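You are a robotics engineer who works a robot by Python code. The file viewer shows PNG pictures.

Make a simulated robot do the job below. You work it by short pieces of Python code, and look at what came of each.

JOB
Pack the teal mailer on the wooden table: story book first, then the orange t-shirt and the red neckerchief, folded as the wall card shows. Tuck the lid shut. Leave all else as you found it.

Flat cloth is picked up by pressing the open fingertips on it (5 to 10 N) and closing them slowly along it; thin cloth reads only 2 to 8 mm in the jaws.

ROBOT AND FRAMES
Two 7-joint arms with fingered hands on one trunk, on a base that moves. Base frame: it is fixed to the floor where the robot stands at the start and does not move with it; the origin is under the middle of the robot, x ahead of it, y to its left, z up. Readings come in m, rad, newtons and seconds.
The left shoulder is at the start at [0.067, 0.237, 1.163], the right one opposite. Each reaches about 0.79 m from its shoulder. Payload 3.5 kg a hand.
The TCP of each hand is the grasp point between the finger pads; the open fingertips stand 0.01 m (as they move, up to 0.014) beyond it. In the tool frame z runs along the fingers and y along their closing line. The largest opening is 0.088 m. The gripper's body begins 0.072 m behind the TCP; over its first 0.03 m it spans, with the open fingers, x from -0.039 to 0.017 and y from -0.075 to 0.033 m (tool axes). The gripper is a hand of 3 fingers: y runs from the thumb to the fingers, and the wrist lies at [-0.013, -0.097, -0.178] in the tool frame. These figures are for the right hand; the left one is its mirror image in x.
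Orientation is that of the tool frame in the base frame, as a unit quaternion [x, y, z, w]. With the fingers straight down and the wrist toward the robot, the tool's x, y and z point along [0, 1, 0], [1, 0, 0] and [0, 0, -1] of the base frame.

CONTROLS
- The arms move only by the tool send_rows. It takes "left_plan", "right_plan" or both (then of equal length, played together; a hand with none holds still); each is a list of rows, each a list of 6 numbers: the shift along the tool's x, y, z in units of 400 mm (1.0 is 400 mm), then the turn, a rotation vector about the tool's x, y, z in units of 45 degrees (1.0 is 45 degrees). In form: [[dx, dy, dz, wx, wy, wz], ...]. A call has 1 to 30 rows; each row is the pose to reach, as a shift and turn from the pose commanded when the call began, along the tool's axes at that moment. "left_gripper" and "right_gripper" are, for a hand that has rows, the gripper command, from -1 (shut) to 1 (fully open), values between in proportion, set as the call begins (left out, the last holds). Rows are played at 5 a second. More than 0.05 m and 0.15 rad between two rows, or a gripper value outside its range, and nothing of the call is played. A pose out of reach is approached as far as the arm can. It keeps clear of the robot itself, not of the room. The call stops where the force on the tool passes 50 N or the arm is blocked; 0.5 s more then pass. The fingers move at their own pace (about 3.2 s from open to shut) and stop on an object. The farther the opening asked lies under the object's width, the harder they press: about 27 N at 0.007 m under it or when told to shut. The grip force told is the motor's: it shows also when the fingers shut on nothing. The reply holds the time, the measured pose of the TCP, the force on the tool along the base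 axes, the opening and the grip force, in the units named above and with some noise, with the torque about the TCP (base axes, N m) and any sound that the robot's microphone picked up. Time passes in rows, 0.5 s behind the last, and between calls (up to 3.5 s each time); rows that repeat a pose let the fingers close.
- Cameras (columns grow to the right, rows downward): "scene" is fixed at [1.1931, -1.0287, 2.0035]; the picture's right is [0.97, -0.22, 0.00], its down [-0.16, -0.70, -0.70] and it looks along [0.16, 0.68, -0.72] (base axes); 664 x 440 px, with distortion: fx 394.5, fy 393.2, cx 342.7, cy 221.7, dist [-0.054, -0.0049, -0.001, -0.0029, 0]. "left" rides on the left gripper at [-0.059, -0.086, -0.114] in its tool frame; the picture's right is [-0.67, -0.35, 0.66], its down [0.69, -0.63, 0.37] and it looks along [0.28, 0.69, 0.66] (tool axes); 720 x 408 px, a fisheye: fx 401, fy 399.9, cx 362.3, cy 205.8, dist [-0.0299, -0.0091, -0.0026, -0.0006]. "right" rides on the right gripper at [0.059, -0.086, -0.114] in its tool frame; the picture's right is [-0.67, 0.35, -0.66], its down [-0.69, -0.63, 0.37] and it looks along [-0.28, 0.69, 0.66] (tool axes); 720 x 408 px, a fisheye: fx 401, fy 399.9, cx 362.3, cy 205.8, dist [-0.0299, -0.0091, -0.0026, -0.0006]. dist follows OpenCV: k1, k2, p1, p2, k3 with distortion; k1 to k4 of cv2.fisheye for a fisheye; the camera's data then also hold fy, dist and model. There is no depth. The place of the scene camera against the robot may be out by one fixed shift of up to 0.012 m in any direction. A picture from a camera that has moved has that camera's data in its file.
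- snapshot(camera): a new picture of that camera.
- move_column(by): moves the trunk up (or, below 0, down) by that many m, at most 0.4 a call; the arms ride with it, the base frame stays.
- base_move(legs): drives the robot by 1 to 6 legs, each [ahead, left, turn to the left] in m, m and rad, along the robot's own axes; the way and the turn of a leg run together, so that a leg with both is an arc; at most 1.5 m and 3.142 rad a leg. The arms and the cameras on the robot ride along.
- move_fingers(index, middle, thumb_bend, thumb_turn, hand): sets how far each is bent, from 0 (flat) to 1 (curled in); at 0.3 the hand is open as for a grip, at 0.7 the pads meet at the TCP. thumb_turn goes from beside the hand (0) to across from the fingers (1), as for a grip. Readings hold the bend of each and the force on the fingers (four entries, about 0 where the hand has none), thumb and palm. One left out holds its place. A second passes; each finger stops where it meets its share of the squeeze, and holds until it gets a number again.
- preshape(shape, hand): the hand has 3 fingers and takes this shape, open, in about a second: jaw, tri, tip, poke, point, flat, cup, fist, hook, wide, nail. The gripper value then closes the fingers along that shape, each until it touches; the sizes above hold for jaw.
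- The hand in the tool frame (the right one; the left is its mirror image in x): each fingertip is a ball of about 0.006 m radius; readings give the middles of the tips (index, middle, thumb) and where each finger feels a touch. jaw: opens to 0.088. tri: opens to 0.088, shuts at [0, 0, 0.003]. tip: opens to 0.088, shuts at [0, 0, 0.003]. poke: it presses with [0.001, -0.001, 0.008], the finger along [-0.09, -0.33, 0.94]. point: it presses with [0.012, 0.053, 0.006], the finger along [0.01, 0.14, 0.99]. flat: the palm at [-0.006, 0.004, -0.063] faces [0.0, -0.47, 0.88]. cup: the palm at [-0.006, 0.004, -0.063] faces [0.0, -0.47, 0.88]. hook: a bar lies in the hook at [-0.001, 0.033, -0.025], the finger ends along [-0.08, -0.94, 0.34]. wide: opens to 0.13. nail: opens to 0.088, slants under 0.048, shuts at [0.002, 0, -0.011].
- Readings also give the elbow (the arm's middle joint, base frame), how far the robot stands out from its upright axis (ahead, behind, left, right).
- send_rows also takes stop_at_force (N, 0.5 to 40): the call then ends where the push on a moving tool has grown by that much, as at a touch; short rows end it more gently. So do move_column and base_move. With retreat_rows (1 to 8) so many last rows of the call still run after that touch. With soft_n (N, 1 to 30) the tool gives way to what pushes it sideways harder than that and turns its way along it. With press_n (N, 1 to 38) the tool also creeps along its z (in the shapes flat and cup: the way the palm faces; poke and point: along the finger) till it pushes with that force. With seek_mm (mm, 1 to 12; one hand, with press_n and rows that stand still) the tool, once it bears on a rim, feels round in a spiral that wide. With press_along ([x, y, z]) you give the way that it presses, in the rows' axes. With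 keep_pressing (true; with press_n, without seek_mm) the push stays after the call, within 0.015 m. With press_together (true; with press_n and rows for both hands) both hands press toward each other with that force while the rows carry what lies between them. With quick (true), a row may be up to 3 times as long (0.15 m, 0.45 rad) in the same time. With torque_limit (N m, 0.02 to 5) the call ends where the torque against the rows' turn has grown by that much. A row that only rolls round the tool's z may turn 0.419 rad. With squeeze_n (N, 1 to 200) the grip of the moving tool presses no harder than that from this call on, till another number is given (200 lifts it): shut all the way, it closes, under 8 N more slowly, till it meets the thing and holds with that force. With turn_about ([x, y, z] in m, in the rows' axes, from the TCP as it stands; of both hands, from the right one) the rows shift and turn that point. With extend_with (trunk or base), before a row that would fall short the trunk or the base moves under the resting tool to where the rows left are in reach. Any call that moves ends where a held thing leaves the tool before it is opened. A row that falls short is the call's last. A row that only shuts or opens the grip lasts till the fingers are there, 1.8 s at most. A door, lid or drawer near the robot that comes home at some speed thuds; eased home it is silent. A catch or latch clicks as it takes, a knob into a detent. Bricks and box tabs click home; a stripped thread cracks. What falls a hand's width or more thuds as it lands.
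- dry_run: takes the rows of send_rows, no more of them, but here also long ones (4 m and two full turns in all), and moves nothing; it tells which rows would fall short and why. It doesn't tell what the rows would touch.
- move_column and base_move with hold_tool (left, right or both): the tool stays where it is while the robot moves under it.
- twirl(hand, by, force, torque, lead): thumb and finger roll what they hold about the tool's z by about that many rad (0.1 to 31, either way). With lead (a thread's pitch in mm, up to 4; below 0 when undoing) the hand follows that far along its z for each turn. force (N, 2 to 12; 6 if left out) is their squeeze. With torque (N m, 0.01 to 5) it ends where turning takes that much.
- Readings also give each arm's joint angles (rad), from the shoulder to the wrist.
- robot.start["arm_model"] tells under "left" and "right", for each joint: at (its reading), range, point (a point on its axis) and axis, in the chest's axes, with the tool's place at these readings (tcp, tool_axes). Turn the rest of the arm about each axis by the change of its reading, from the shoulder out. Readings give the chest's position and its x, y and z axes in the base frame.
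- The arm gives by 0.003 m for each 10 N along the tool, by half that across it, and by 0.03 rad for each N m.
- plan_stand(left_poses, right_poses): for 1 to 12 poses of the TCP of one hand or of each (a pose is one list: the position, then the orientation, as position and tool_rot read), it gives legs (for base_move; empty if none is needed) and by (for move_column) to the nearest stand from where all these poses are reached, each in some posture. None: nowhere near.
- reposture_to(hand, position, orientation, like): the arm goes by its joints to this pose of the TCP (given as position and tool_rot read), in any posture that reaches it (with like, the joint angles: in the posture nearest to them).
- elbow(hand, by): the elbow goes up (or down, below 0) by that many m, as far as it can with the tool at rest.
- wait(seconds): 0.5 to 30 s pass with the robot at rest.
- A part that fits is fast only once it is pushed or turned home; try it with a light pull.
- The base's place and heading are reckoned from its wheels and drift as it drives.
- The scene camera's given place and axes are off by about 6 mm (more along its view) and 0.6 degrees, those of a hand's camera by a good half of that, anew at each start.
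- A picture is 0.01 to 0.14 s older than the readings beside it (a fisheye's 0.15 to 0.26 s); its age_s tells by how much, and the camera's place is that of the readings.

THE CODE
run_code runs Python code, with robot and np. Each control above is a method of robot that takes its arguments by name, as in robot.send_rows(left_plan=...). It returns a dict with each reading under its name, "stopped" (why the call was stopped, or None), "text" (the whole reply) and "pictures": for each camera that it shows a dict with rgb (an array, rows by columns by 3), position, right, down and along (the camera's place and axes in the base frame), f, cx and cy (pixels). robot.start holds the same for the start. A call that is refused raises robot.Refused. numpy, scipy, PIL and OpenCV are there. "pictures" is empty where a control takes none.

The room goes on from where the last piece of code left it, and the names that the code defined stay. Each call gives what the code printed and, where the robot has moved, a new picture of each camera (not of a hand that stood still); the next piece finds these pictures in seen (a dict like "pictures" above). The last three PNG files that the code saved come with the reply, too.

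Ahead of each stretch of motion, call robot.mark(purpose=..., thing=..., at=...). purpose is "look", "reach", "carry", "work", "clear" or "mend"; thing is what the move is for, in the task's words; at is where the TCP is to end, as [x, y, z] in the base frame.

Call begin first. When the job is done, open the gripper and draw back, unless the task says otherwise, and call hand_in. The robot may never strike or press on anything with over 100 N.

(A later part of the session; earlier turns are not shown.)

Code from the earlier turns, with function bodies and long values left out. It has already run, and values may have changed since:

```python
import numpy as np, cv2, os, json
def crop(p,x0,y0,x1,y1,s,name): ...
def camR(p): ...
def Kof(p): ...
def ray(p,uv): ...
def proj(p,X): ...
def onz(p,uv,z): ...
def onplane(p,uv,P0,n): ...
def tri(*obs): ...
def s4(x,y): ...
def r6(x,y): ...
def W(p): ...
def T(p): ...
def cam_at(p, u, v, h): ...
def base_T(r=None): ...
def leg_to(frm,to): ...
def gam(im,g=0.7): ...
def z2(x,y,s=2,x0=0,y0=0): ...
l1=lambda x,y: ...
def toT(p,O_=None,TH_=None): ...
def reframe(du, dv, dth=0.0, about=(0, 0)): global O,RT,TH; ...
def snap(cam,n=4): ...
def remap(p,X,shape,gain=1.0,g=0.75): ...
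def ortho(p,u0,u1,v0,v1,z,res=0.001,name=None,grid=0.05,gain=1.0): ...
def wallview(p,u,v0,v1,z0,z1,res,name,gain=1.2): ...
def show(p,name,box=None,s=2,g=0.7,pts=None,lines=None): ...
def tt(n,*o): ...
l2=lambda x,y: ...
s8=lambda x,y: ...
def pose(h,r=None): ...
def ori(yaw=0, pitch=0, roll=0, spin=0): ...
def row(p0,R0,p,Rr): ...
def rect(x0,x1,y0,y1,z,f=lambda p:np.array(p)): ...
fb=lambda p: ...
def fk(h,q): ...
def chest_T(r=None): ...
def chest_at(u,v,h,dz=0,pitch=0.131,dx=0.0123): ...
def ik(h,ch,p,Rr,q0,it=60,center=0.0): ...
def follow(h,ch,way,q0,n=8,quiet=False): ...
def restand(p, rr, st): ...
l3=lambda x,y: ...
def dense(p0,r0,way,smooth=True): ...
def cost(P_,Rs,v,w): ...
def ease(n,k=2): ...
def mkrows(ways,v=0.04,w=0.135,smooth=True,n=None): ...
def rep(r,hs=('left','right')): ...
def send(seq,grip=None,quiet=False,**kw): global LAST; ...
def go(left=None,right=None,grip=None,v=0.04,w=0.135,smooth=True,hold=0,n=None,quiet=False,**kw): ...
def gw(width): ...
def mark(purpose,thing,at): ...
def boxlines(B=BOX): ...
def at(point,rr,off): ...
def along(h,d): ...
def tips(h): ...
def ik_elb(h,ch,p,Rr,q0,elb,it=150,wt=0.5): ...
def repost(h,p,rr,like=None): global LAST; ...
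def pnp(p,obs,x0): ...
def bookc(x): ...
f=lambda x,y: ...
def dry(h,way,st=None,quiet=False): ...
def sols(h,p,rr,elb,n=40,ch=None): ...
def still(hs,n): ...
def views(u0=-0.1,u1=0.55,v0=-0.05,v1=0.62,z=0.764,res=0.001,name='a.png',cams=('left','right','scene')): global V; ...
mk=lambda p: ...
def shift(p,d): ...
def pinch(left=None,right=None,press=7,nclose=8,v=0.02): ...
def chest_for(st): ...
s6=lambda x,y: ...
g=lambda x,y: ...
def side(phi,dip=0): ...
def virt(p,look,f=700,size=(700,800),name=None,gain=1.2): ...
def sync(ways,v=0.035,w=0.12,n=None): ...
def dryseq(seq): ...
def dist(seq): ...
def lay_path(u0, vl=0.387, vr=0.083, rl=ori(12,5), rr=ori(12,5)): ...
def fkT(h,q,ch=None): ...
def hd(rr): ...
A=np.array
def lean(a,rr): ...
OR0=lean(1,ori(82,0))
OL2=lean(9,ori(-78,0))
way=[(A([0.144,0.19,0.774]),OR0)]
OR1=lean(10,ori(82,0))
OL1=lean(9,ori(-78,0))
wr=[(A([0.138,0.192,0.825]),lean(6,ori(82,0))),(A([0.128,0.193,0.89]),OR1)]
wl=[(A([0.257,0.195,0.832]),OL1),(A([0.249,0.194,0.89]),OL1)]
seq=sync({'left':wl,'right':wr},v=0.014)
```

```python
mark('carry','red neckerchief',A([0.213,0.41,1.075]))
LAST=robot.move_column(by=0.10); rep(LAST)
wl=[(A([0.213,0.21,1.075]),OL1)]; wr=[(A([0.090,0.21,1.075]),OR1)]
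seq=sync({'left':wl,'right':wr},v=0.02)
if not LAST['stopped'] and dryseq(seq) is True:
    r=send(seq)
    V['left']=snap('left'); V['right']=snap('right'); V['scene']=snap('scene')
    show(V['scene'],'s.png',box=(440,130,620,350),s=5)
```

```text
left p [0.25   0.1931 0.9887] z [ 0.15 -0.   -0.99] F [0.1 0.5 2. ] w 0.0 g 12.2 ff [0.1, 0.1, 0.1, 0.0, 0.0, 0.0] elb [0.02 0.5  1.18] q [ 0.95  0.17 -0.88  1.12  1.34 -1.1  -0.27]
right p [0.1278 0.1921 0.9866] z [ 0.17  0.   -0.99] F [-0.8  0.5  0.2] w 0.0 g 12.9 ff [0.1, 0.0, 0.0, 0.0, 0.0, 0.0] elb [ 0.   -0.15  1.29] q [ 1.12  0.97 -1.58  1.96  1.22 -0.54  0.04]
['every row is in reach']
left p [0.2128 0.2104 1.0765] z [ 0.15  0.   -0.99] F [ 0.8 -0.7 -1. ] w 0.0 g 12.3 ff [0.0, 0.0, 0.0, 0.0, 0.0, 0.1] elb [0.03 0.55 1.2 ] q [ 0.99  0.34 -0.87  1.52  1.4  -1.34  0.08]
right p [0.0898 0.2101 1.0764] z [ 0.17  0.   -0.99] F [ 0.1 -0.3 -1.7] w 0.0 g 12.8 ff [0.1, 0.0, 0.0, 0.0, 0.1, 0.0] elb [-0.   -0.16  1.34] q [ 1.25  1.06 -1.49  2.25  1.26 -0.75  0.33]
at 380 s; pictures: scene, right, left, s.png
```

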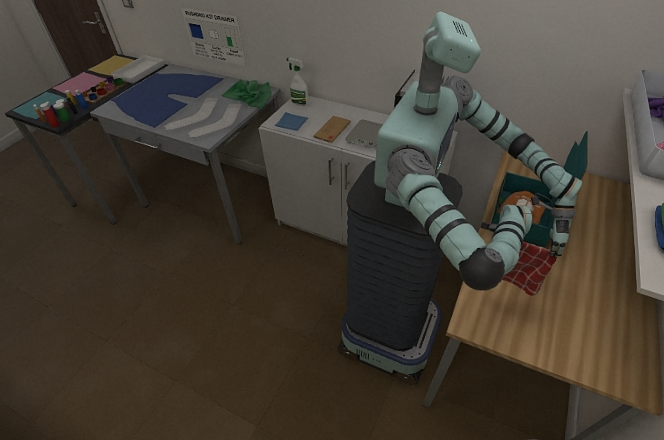

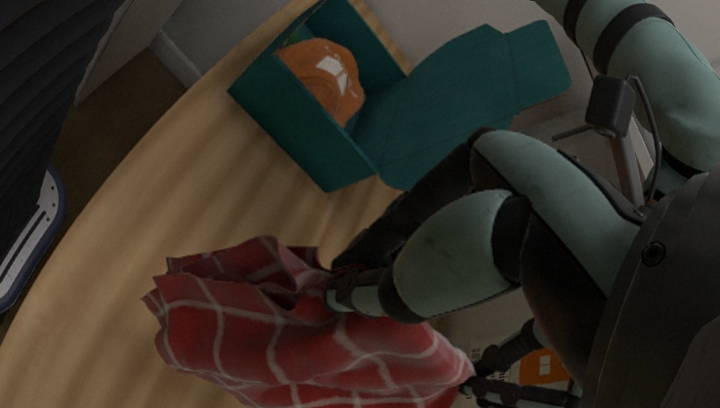

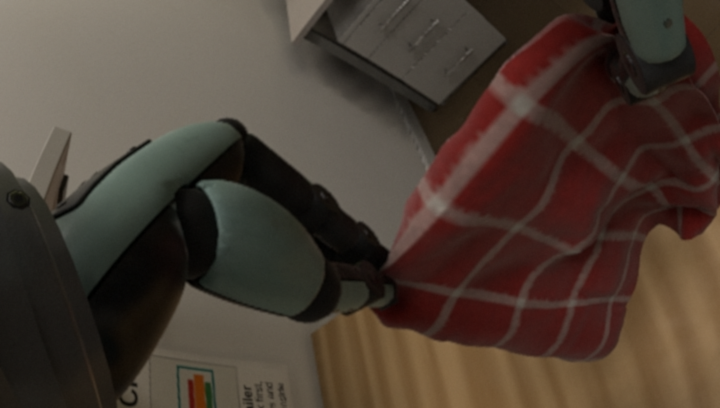

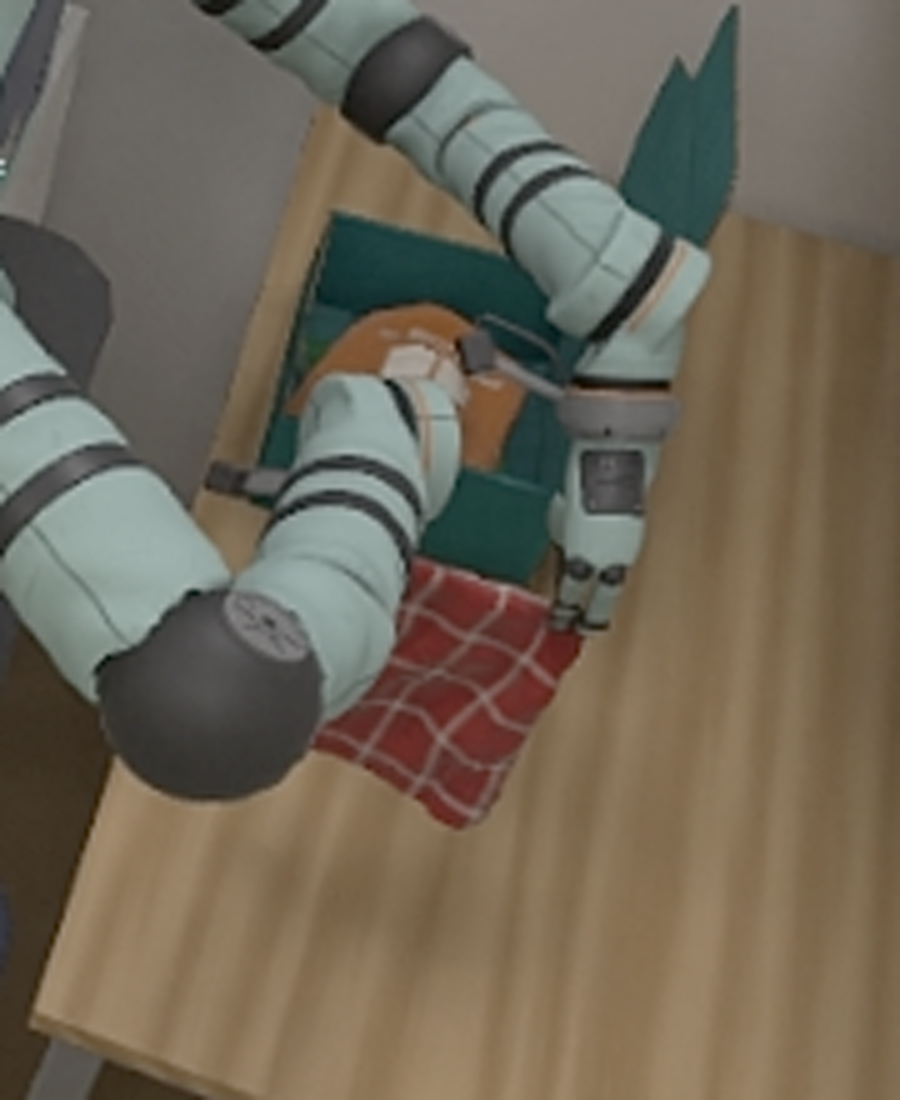

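```python
for nm,pic,uv in [('near1',V['right'],(142,298)),('near2',V['right'],(167,259)),('near3',V['right'],(160,345)),('farS',V['scene'],(533,295.6)),('farL',V['left'],(600,358)),('nearL',V['left'],(705,235))]:
    print(nm,[np.round(onplane(pic,uv,A([0,vv,0]),A([0,1,0])),3) for vv in (0.19,0.21,0.23)])
tt('far',(V['scene'],(533,295.6)),(V['left'],(600,358)))
```

```text
near1 [array([[0.057, 0.19 , 0.954]]), array([[0.076, 0.21 , 0.878]]), array([[0.095, 0.23 , 0.802]])]
near2 [array([[0.04 , 0.19 , 1.028]]), array([[0.052, 0.21 , 0.978]]), array([[0.065, 0.23 , 0.927]])]
near3 [array([[0.112, 0.19 , 0.862]]), array([[0.15 , 0.21 , 0.754]]), array([[0.188, 0.23 , 0.646]])]
farS [array([[0.236, 0.19 , 0.864]]), array([[0.242, 0.21 , 0.841]]), array([[0.248, 0.23 , 0.817]])]
farL [array([[0.414, 0.19 , 0.085]]), array([[0.35 , 0.21 , 0.321]]), array([[0.287, 0.23 , 0.558]])]
nearL [array([[0.066, 0.19 , 0.686]]), array([[0.078, 0.21 , 0.792]]), array([[0.09 , 0.23 , 0.898]])]
far [0.2397 0.2496 0.789 ] [[-4.3, -0.7], [-13.3, 7.4]]
at 380 s; pictures: none, as the robot has not moved
```

```python
mark('carry','red neckerchief',A([0.213,0.42,1.075]))
ST=(-0.257,0.48,0.0)
LAST=robot.base_move(legs=[leg_to(base_T(),ST)]); print(base_T(),LAST['stopped']); rep(LAST)
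V['left']=snap('left'); V['right']=snap('right',n=6); V['scene']=snap('scene')
ortho(V['right'],-0.02,0.34,0.45,0.95,0.865,res=0.0005,name='b.png',gain=2.2)
ortho(V['scene'],-0.02,0.34,0.45,0.95,0.865,res=0.0005,name='c.png',gain=2.2)
```

```text
[-0.2575  0.476   0.0022] None
left p [0.2147 0.4112 1.0761] z [ 0.15  0.   -0.99] F [-0.2 -0.2  2.5] w 0.0 g 12.0 ff [0.0, 0.0, 0.0, 0.1, 0.0, 0.0] elb [0.03 0.75 1.2 ] q [ 0.99  0.34 -0.87  1.53  1.39 -1.34  0.09]
right p [0.0919 0.4106 1.0764] z [ 0.17  0.   -0.99] F [-0.3 -1.2 -0.2] w 0.0 g 13.0 ff [0.0, 0.0, 0.0, 0.0, 0.0, 0.0] elb [0.   0.04 1.34] q [ 1.25  1.06 -1.49  2.25  1.26 -0.75  0.33]
at 385 s; pictures: scene, right, left, b.png, c.png
```

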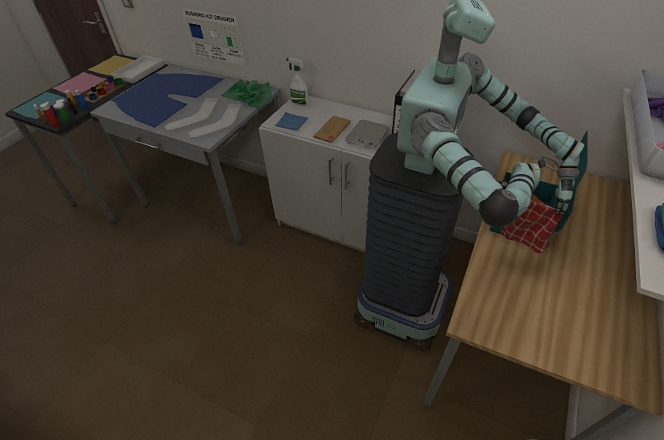

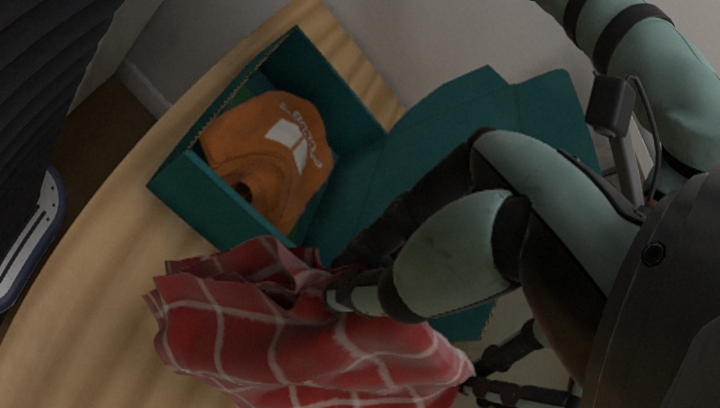

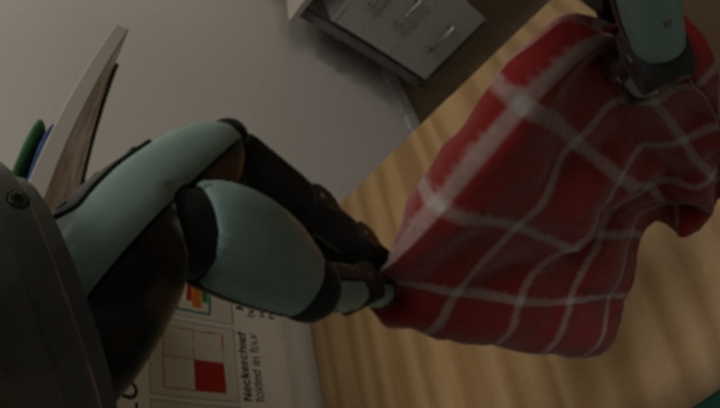

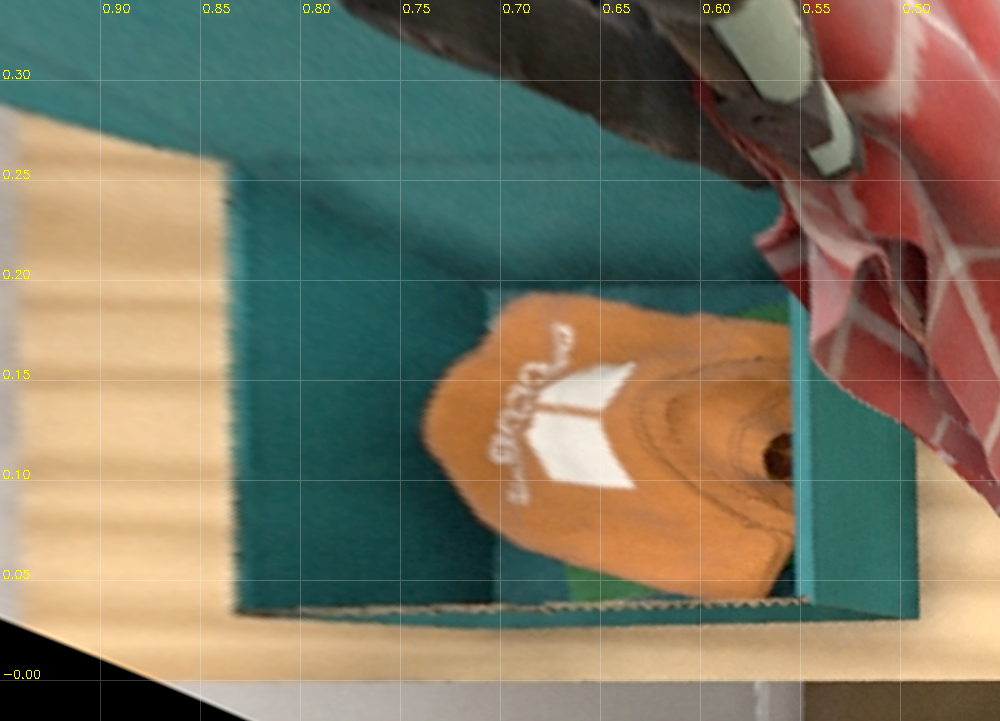

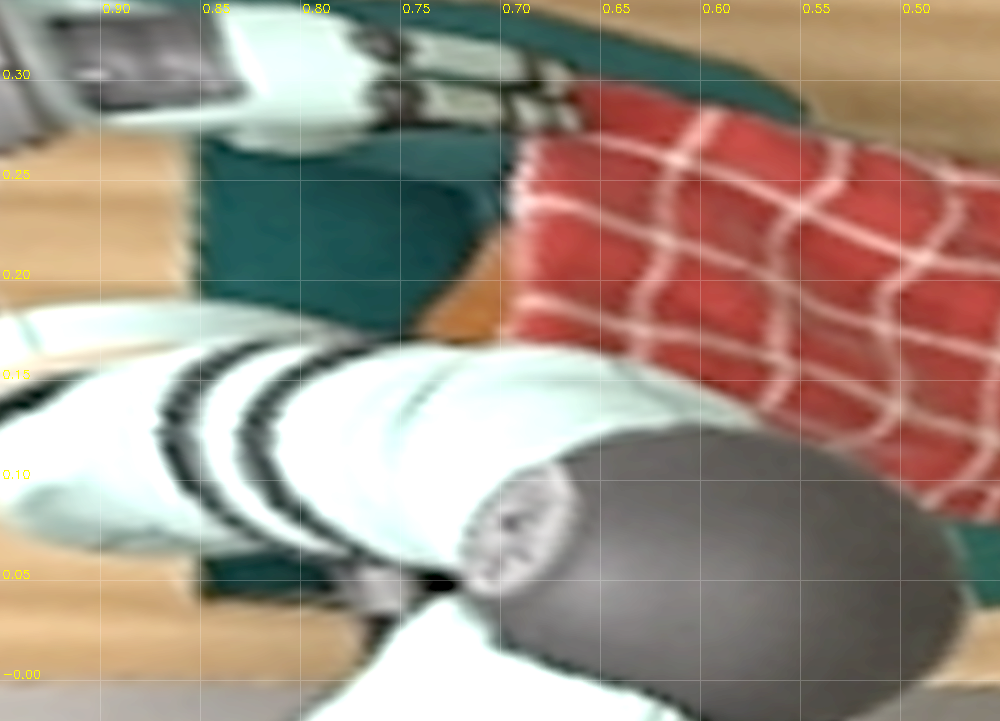

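```python
reframe(-0.007,-0.013); print(pose('left')[0],pose('right')[0],base_T())
UL,UR=0.218,0.096
def both(pts): return {'left':[(A([UL,v,z]),OL1) for v,z in pts],'right':[(A([UR,v,z]),OR1) for v,z in pts]}
full=both([(0.52,1.09),(0.70,1.085),(0.785,1.06),(0.808,1.025),(0.765,0.98),(0.665,0.905),(0.615,0.82)])
ok=dry(full,None)
seq=sync(both([(0.52,1.09),(0.68,1.085),(0.77,1.062),(0.805,1.03)]),v=0.024)
if ok and dryseq(seq) is True:
    mark('carry','red neckerchief',A([UL,0.805,1.03]))
    r=send(seq)
    V['left']=snap('left'); V['right']=snap('right'); V['scene']=snap('scene')
    show(V['scene'],'s.png',box=(460,90,620,270),s=6)
```

```text
[0.2217 0.4242 1.0761] [0.0989 0.4236 1.0764] [-0.2505  0.489   0.0022]
["right hand would fall short: row 4 (row 4: the arm would meet the robot's body; short by 0.021 m and 0.0 rad; another posture of the arm reaches the last pose; with extend_with the robot looks for a place from which the rows are in reach)"]
at 385 s; pictures: scene
```

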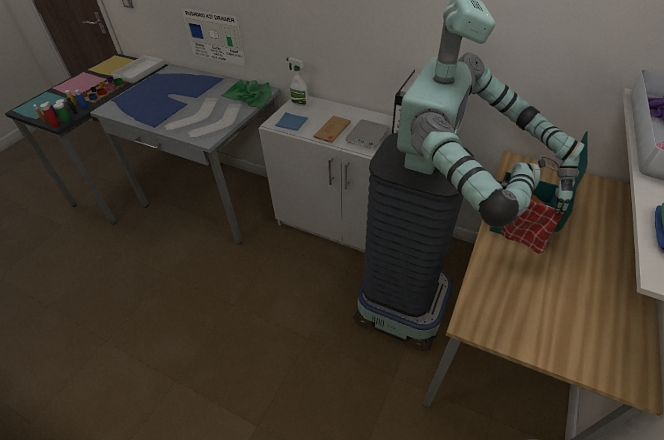

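```python
pts=[(0.52,1.09),(0.70,1.085),(0.785,1.06),(0.805,1.02),(0.765,0.98),(0.665,0.905),(0.615,0.82)]
for ln,hdg in [(10,82),(5,82),(5,90),(2,88),(10,92),(10,70)]:
    o=lean(ln,ori(hdg,0))
    full={'left':[(A([UL,v,z]),OL1) for v,z in pts],'right':[(A([UR,v,z]),o) for v,z in pts]}
    print(ln,hdg,dry(full,None,quiet=True))
```

```text
["right hand would fall short: row 4 (row 4: the arm would meet the robot's body; short by 0.023 m and 0.0 rad; another posture of the arm reaches the last pose; with extend_with the robot looks for a place from which the rows are in reach)"]
10 82 False
["right hand would fall short: row 4 (row 4: the arm would meet the robot's body; short by 0.023 m and 0.0 rad; another posture of the arm reaches the last pose; with extend_with the robot looks for a place from which the rows are in reach)"]
5 82 False
["right hand would fall short: row 4 (row 4: the arm would meet the robot's body; short by 0.028 m and 0.0 rad; another posture of the arm reaches the last pose; with extend_with the robot looks for a place from which the rows are in reach)"]
5 90 False
["right hand would fall short: row 4, 5 (row 4: the arm would meet the robot's body; short by 0.029 m and 0.0 rad; another posture of the arm reaches the last pose; with extend_with the robot looks for a place from which the rows are in reach)"]
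2 88 False
["right hand would fall short: row 4 (row 4: the arm would meet the robot's body; short by 0.023 m and 0.0 rad; another posture of the arm reaches the last pose; with extend_with the robot looks for a place from which the rows are in reach)"]
10 92 False
["right hand would fall short: row 4 (row 4: the arm would meet the robot's body; short by 0.021 m and 0.0 rad; another posture of the arm reaches the last pose; with extend_with the robot looks for a place from which the rows are in reach)"]
10 70 False
at 385 s; pictures: scene
```

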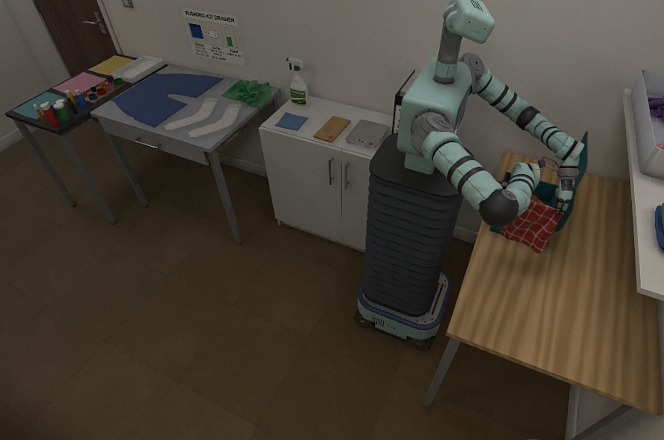

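```python
def both2(pts): return {'left':[(A([UL,v,z]),OL1) for v,z,p in pts],'right':[(A([UR,v,z]),lean(10,ori(82,p))) for v,z,p in pts]}
for pp in (12,18):
    pts=[(0.52,1.09,3),(0.70,1.085,pp*0.7),(0.785,1.06,pp),(0.805,1.015,pp),(0.765,0.98,pp*0.8),(0.665,0.905,3),(0.615,0.82,0)]
    print(pp,dry(both2(pts),None,quiet=True))
```

```text
12 True
18 True
at 385 s; pictures: scene
```

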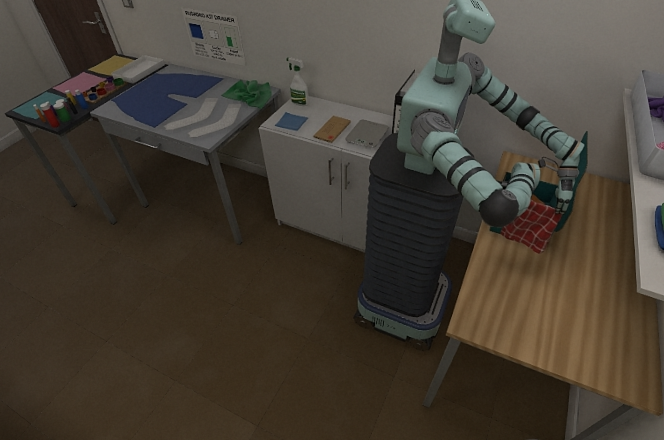

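```python
seq=sync(both2([(0.52,1.09,3),(0.68,1.085,9),(0.77,1.062,13),(0.803,1.028,14)]),v=0.022)
if dryseq(seq) is True:
    mark('carry','red neckerchief',A([UL,0.803,1.028]))
    r=send(seq)
    V['left']=snap('left'); V['right']=snap('right'); V['scene']=snap('scene')
    show(V['scene'],'s.png',box=(460,90,620,270),s=6)
```

```text
['every row is in reach']
left p [0.2181 0.8013 1.0289] z [ 0.16 -0.   -0.99] F [ 0.9 -2.2 -0.2] w 0.0 g 12.1 ff [0.0, 0.0, 0.0, 0.0, 0.0, 0.0] elb [-0.1   0.97  1.21] q [ 0.48  1.02 -0.44  1.54  2.04 -1.37 -0.79]
right p [0.0959 0.8004 1.029 ] z [ 0.21  0.24 -0.95] F [ 0.6  0.6 -0.6] w 0.0 g 13.0 ff [0.0, 0.0, 0.1, 0.1, 0.0, 0.0] elb [0.04 0.39 1.26] q [ 1.37 -0.13 -1.53  1.16  0.92 -0.55  0.61]
at 391 s; pictures: scene, right, left, s.png
```

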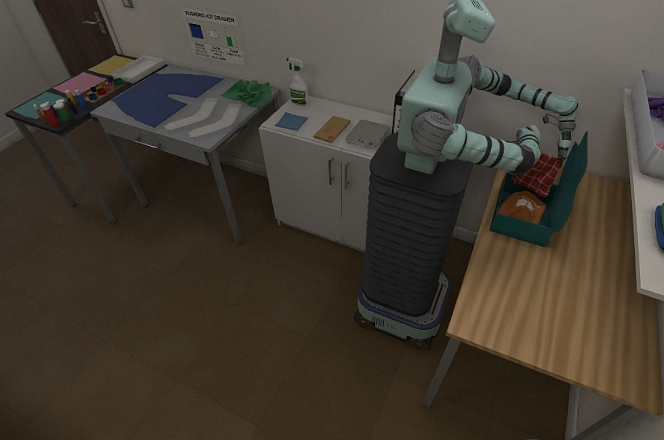

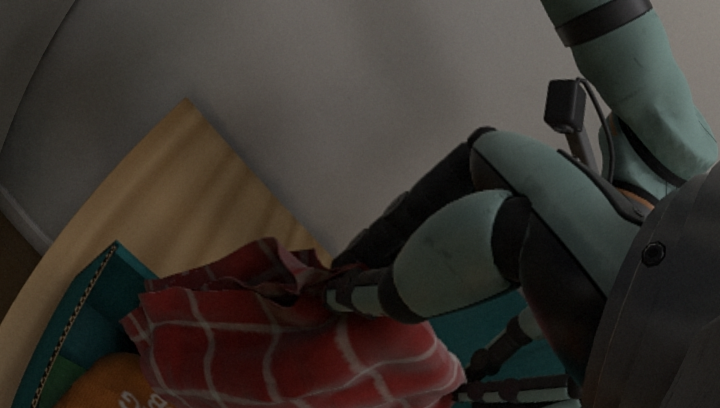

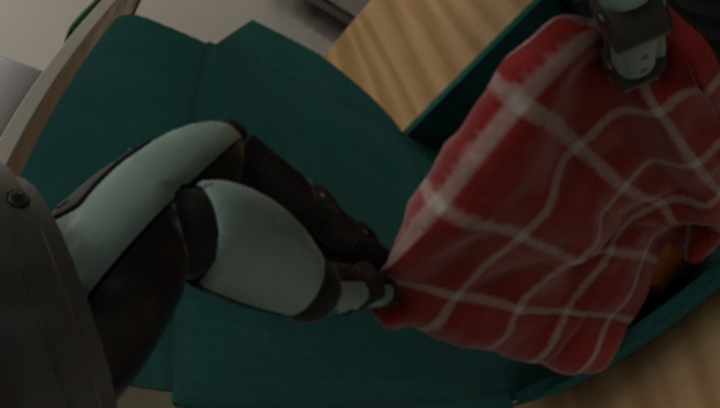

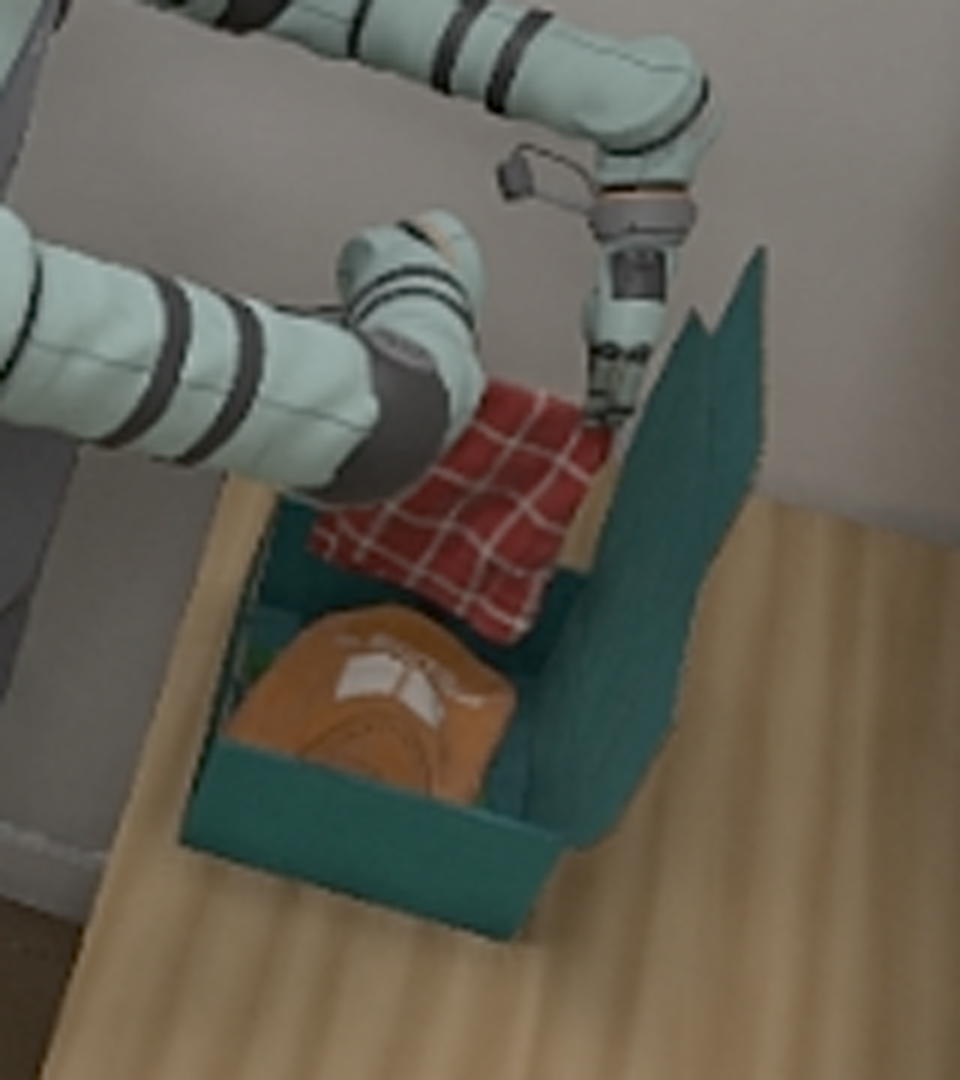

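```python
seq=sync(both2([(0.797,1.003,14),(0.76,0.978,11),(0.712,0.95,7),(0.665,0.908,3),(0.636,0.868,0)]),v=0.016)
if dryseq(seq) is True:
    mark('carry','red neckerchief',A([UL,0.636,0.868]))
    r=send(seq)
    V['left']=snap('left'); V['right']=snap('right'); V['scene']=snap('scene')
    show(V['scene'],'s.png',box=(460,110,620,270),s=6)
    ortho(V['left'],0.0,0.30,0.52,0.88,0.82,res=0.0005,name='b.png',gain=2.0)
    ortho(V['right'],0.0,0.30,0.52,0.88,0.82,res=0.0005,name='c.png',gain=2.0)
```

```text
['every row is in reach']
left p [0.2182 0.6352 0.8677] z [ 0.16 -0.   -0.99] F [-0.1 -0.1  1.1] w 0.0 g 12.0 ff [0.0, 0.0, 0.1, 0.0, 0.0, 0.0] elb [-0.07  0.85  1.11] q [ 0.48  0.52 -0.65  1.28  1.52 -1.05 -0.85]
right p [0.0958 0.6364 0.8666] z [ 0.17  0.   -0.99] F [0.8 1.5 1.5] w 0.0 g 13.2 ff [0.1, 0.0, 0.0, 0.0, 0.1, 0.0] elb [0.04 0.29 1.19] q [ 1.09  0.12 -1.74  1.3   0.76 -0.55  0.59]
at 395 s; pictures: scene, right, left, s.png, b.png, c.png
```

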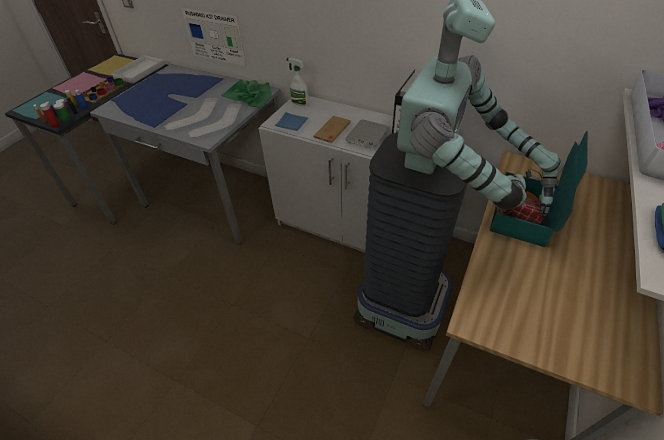

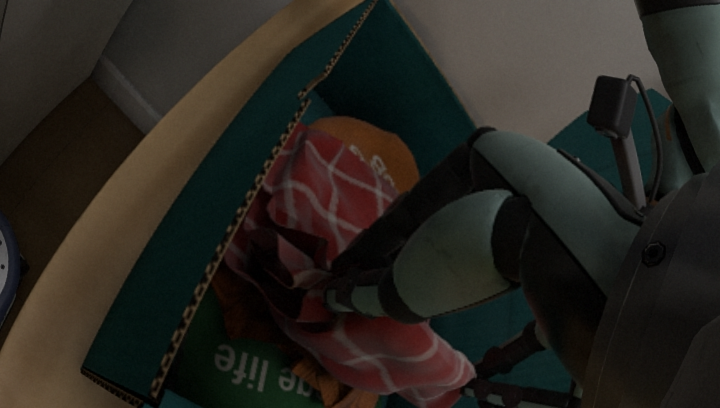

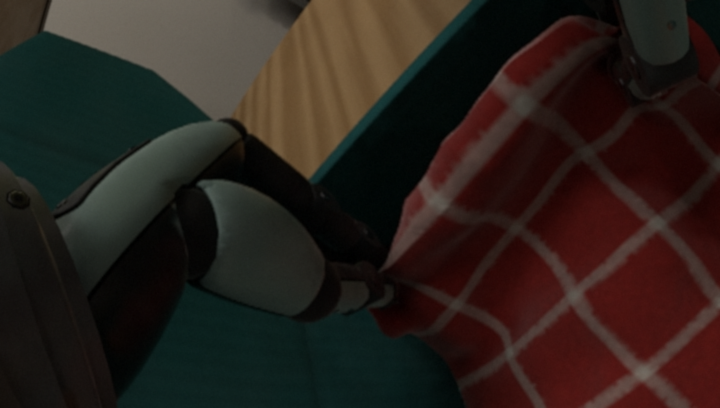

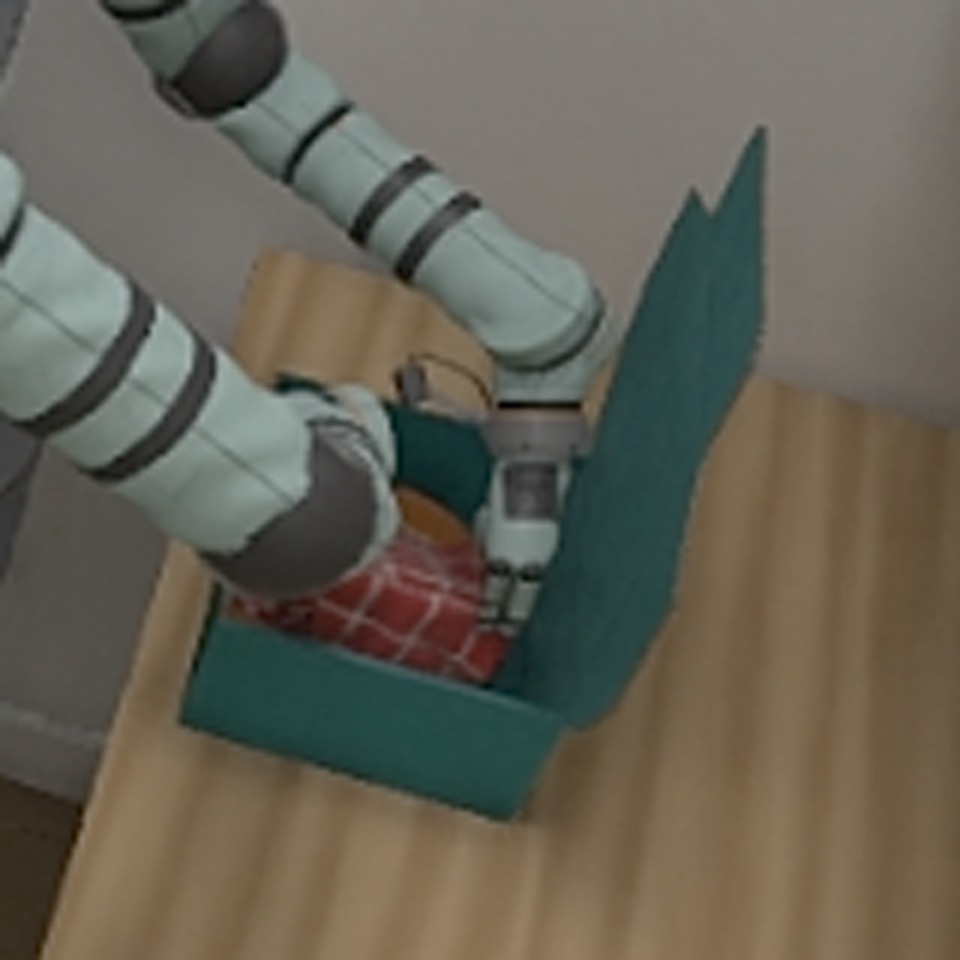

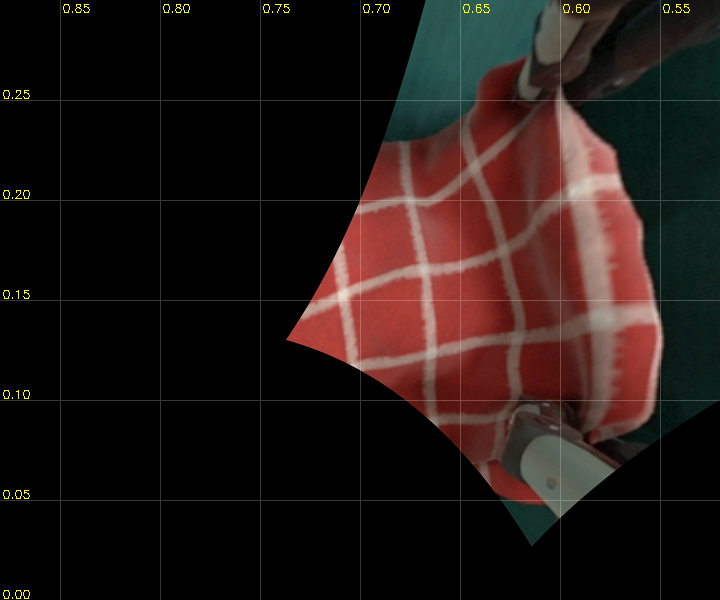

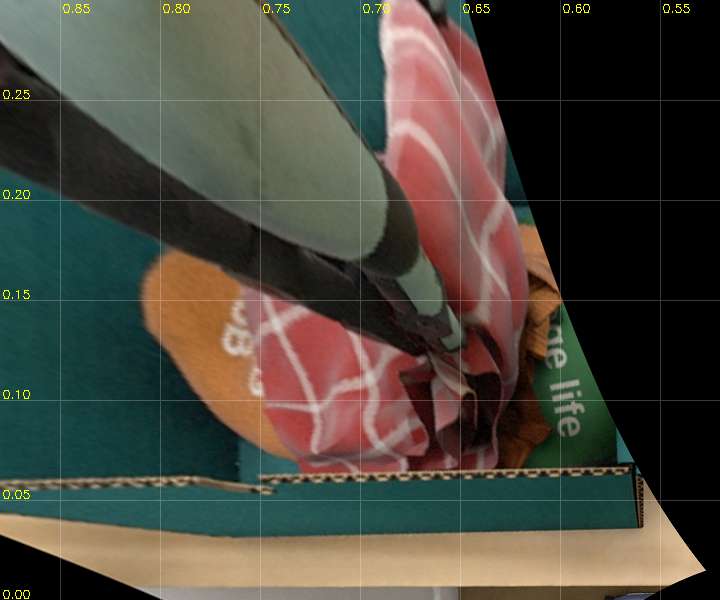

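```python
Rp=snap('right',n=10)
show(Rp,'a.png',box=(190,90,490,408),s=4,g=0.5)
```

```text
at 395 s; pictures: a.png
```

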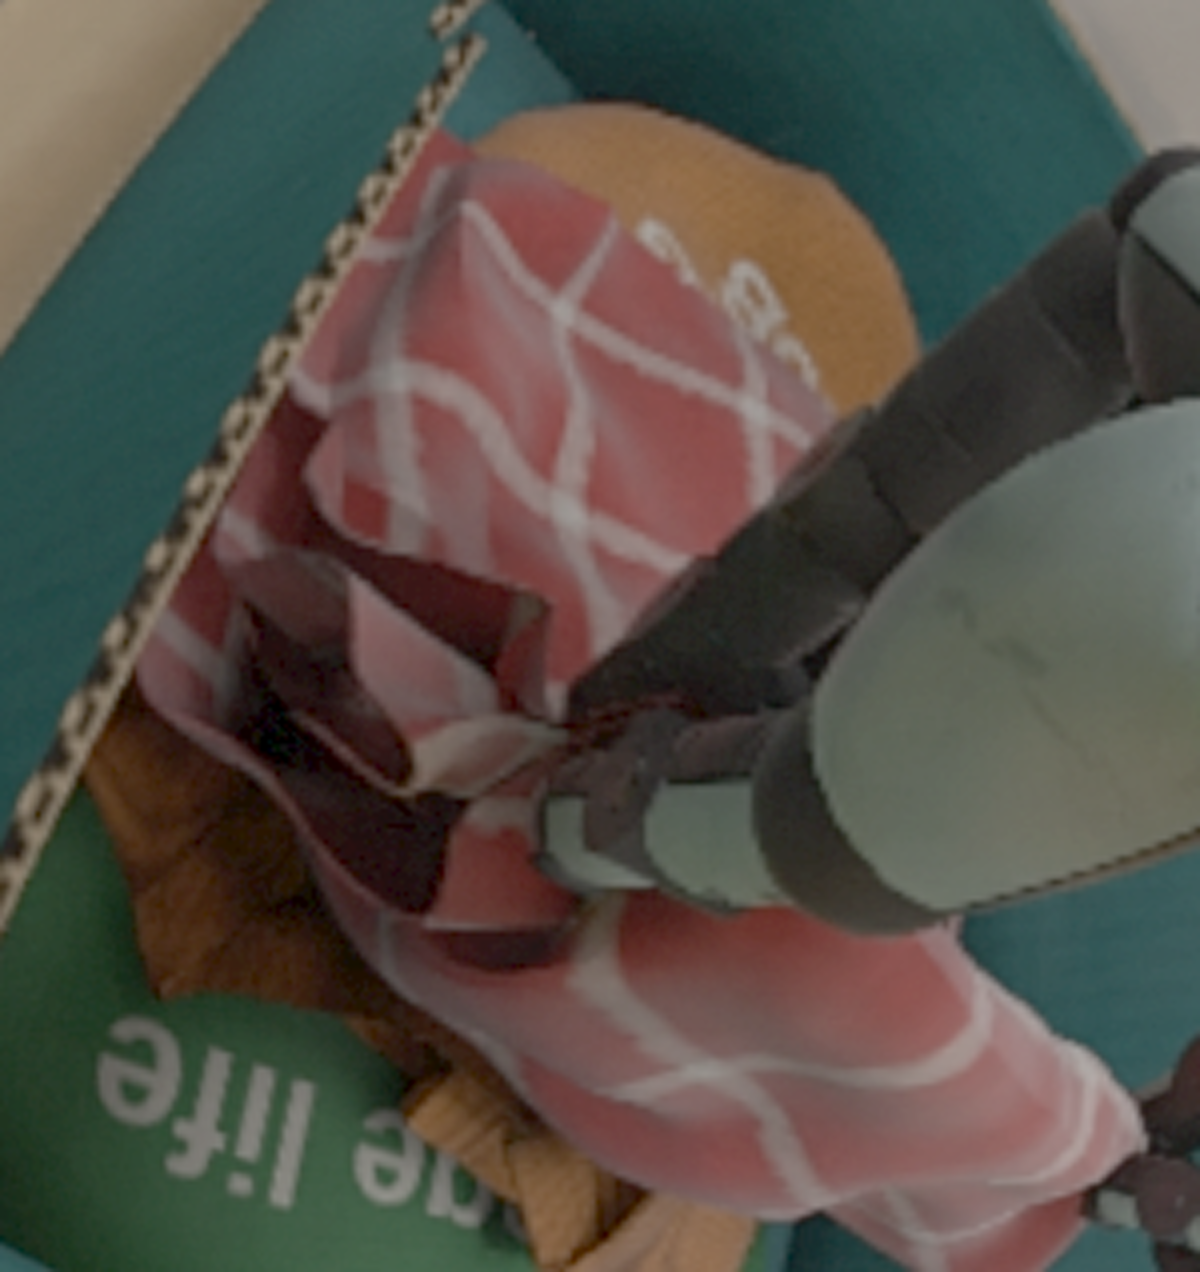

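```python
OLe=lean(9,ori(-78,24)); ORe=lean(10,ori(82,-16))
ways={'left':[(A([UL+0.002,0.617,0.85]),lean(9,ori(-78,13))),(A([UL+0.003,0.603,0.829]),OLe)],
      'right':[(A([UR+0.002,0.617,0.85]),lean(10,ori(82,-9))),(A([UR+0.003,0.603,0.829]),ORe)]}
seq=sync(ways,v=0.01,w=0.07)
if dryseq(seq) is True:
    mark('carry','red neckerchief',A([UL,0.603,0.829]))
    r=send(seq,stop_at_force=8)
    print(r['stopped'])
```

```text
['every row is in reach']
left p [0.2214 0.6037 0.8284] z [ 0.23 -0.39 -0.89] F [-1.6  0.5  1.5] w 0.0 g 12.1 ff [0.0, 0.1, 0.0, 0.0, 0.1, 0.0] elb [-0.07  0.79  1.09] q [ 0.46  0.28 -0.37  0.79  2.05 -1.16 -1.64]
right p [0.0991 0.6029 0.8293] z [ 0.12 -0.27 -0.95] F [0.2 2.  1.5] w 0.0 g 13.4 ff [0.0, 0.1, 0.0, 0.0, 0.1, 0.0] elb [0.03 0.33 1.2 ] q [ 1.15 -0.   -1.87  1.12  1.11 -0.71  0.51]
None
at 397 s; pictures: scene, right, left
```

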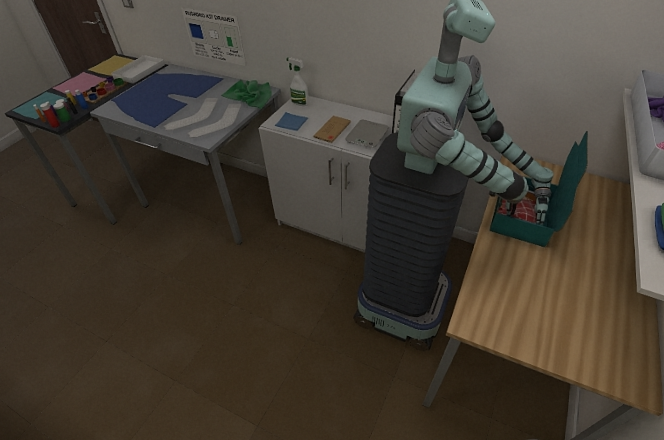

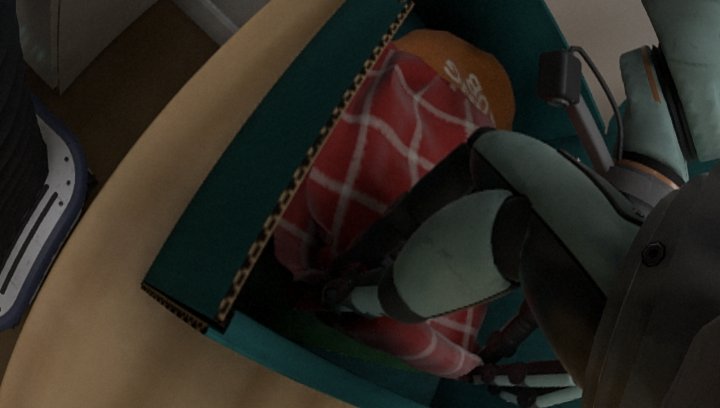

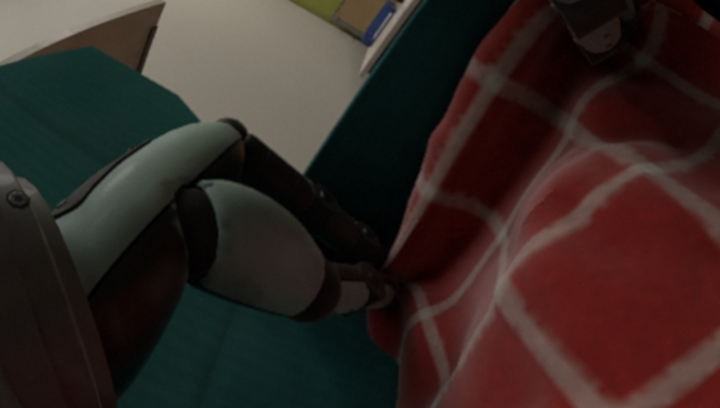

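```python
mark('clear','red neckerchief',A([0.20,0.68,0.96]))
ways={'left':[(A([UL+0.001,0.607,0.86]),OLe),(A([UL-0.005,0.63,0.91]),lean(9,ori(-76,15))),(A([0.195,0.69,0.96]),lean(9,ori(-65,5)))],
      'right':[(A([UR+0.002,0.606,0.86]),ORe),(A([UR,0.605,0.91]),lean(10,ori(80,-10))),(A([0.09,0.585,0.96]),lean(8,ori(68,-3)))]}
seq=sync(ways,v=0.018,w=0.08)
if dryseq(seq) is True:
    send(still(['left','right'],5),grip={'left':gw(0.022),'right':gw(0.022)},squeeze_n=200)
    seq=sync(ways,v=0.018,w=0.08)
    r=send(seq)
    V['left']=snap('left',n=6); V['right']=snap('right',n=6); V['scene']=snap('scene')
    ortho(V['left'],0.0,0.30,0.52,0.88,0.81,res=0.0005,name='b.png',gain=2.0)
    ortho(V['right'],0.0,0.30,0.52,0.88,0.81,res=0.0005,name='c.png',gain=2.0)
```

```text
['every row is in reach']
left p [0.2213 0.6035 0.8285] z [ 0.23 -0.39 -0.89] F [-1.3  0.5  1.3] w 0.0222 g 0.0 ff [0.1, 0.0, 0.1, 0.0, 0.0, 0.0] elb [-0.07  0.79  1.09] q [ 0.46  0.28 -0.37  0.79  2.05 -1.15 -1.64]
right p [0.099  0.603  0.8295] z [ 0.13 -0.27 -0.95] F [-0.3  1.8  1.6] w 0.0231 g 0.0 ff [0.1, 0.1, 0.0, 0.1, 0.0, 0.0] elb [0.03 0.33 1.2 ] q [ 1.15 -0.   -1.87  1.12  1.11 -0.71  0.51]
left p [0.1955 0.6911 0.9607] z [ 0.19 -0.08 -0.98] F [-0.8 -0.5  2.5] w 0.0222 g 0.0 ff [0.0, 0.0, 0.0, 0.0, 0.0, 0.0] elb [-0.12  0.93  1.14] q [ 0.32  0.79 -0.5   1.72  1.54 -1.03 -0.51]
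right p [0.0899 0.5853 0.9602] z [ 0.12 -0.04 -0.99] F [ 0.3  1.  -1.2] w 0.0231 g 0.0 ff [0.0, 0.0, 0.0, 0.0, 0.0, 0.0] elb [0.06 0.23 1.24] q [ 1.2   0.37 -1.64  1.78  0.79 -0.96  1.09]
at 402 s; pictures: scene, right, left, b.png, c.png
```

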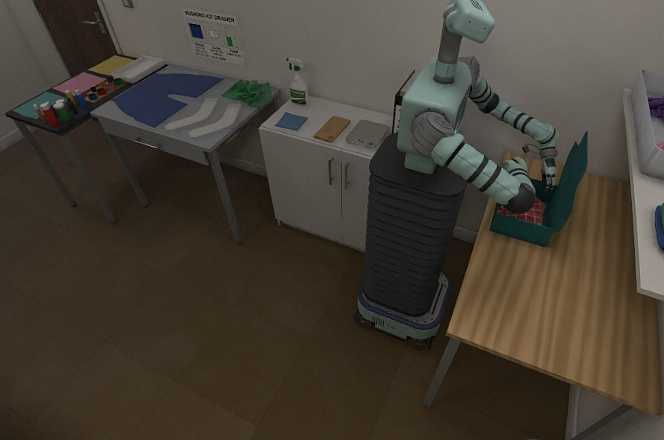

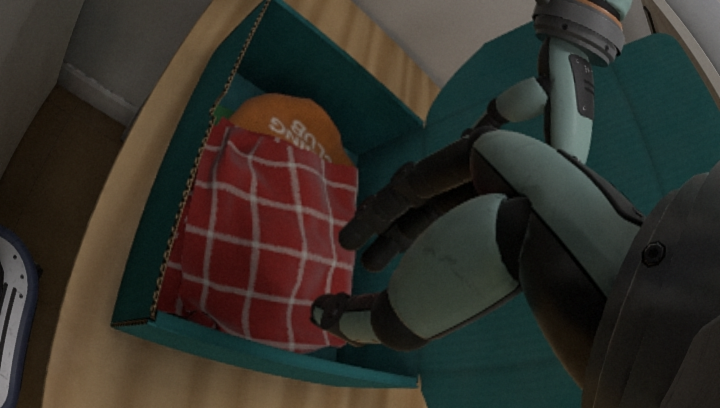

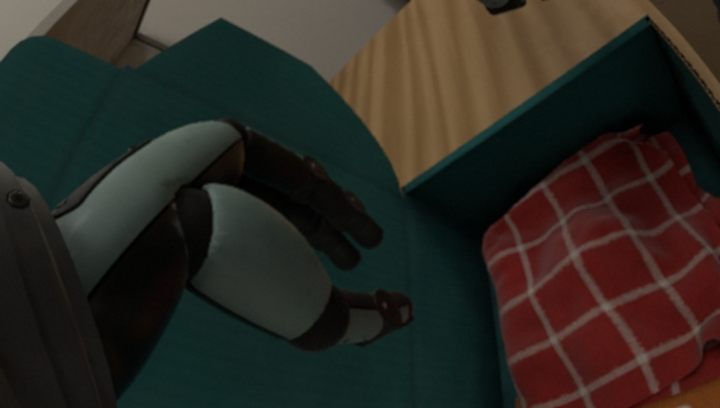

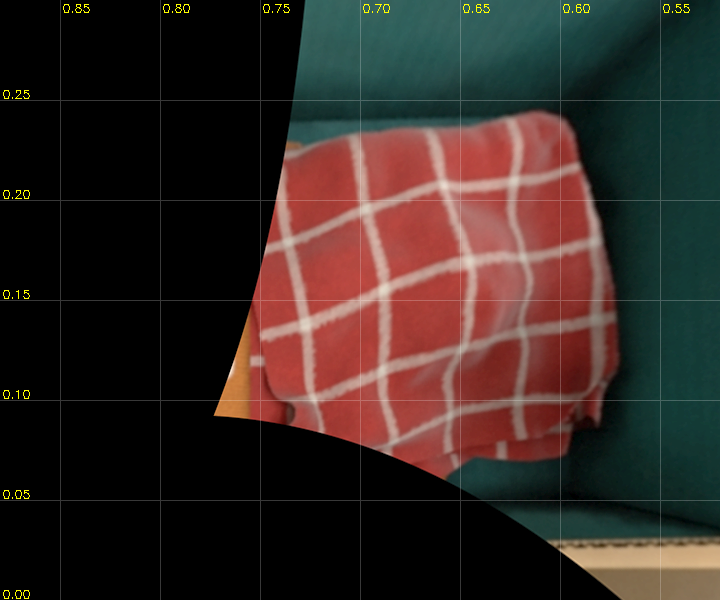

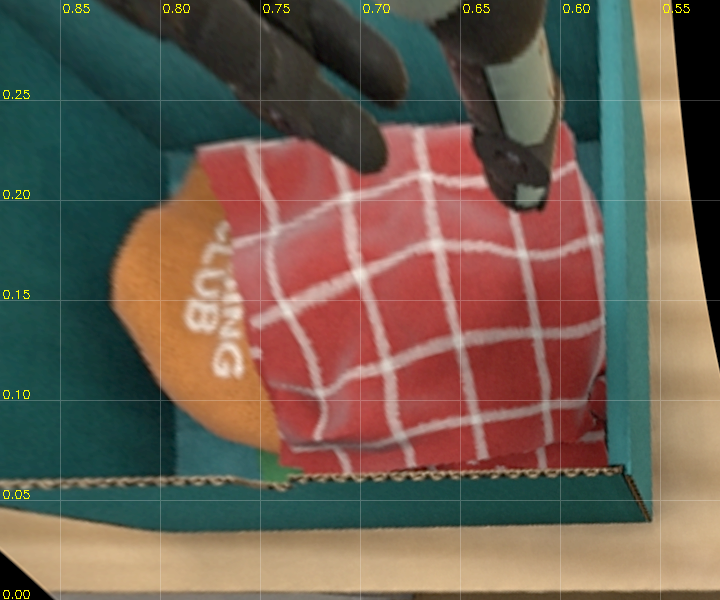

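```python
Lp=snap('left',n=8); Rp=snap('right',n=8); Sp=snap('scene',n=8)
show(Lp,'a.png',box=(0,0,720,408),s=2.4,g=0.55)
show(Rp,'b.png',box=(0,0,720,408),s=2.4,g=0.55)
show(Sp,'s.png',box=(480,120,600,260),s=8,g=0.6)
```

```text
at 402 s; pictures: a.png, b.png, s.png
```

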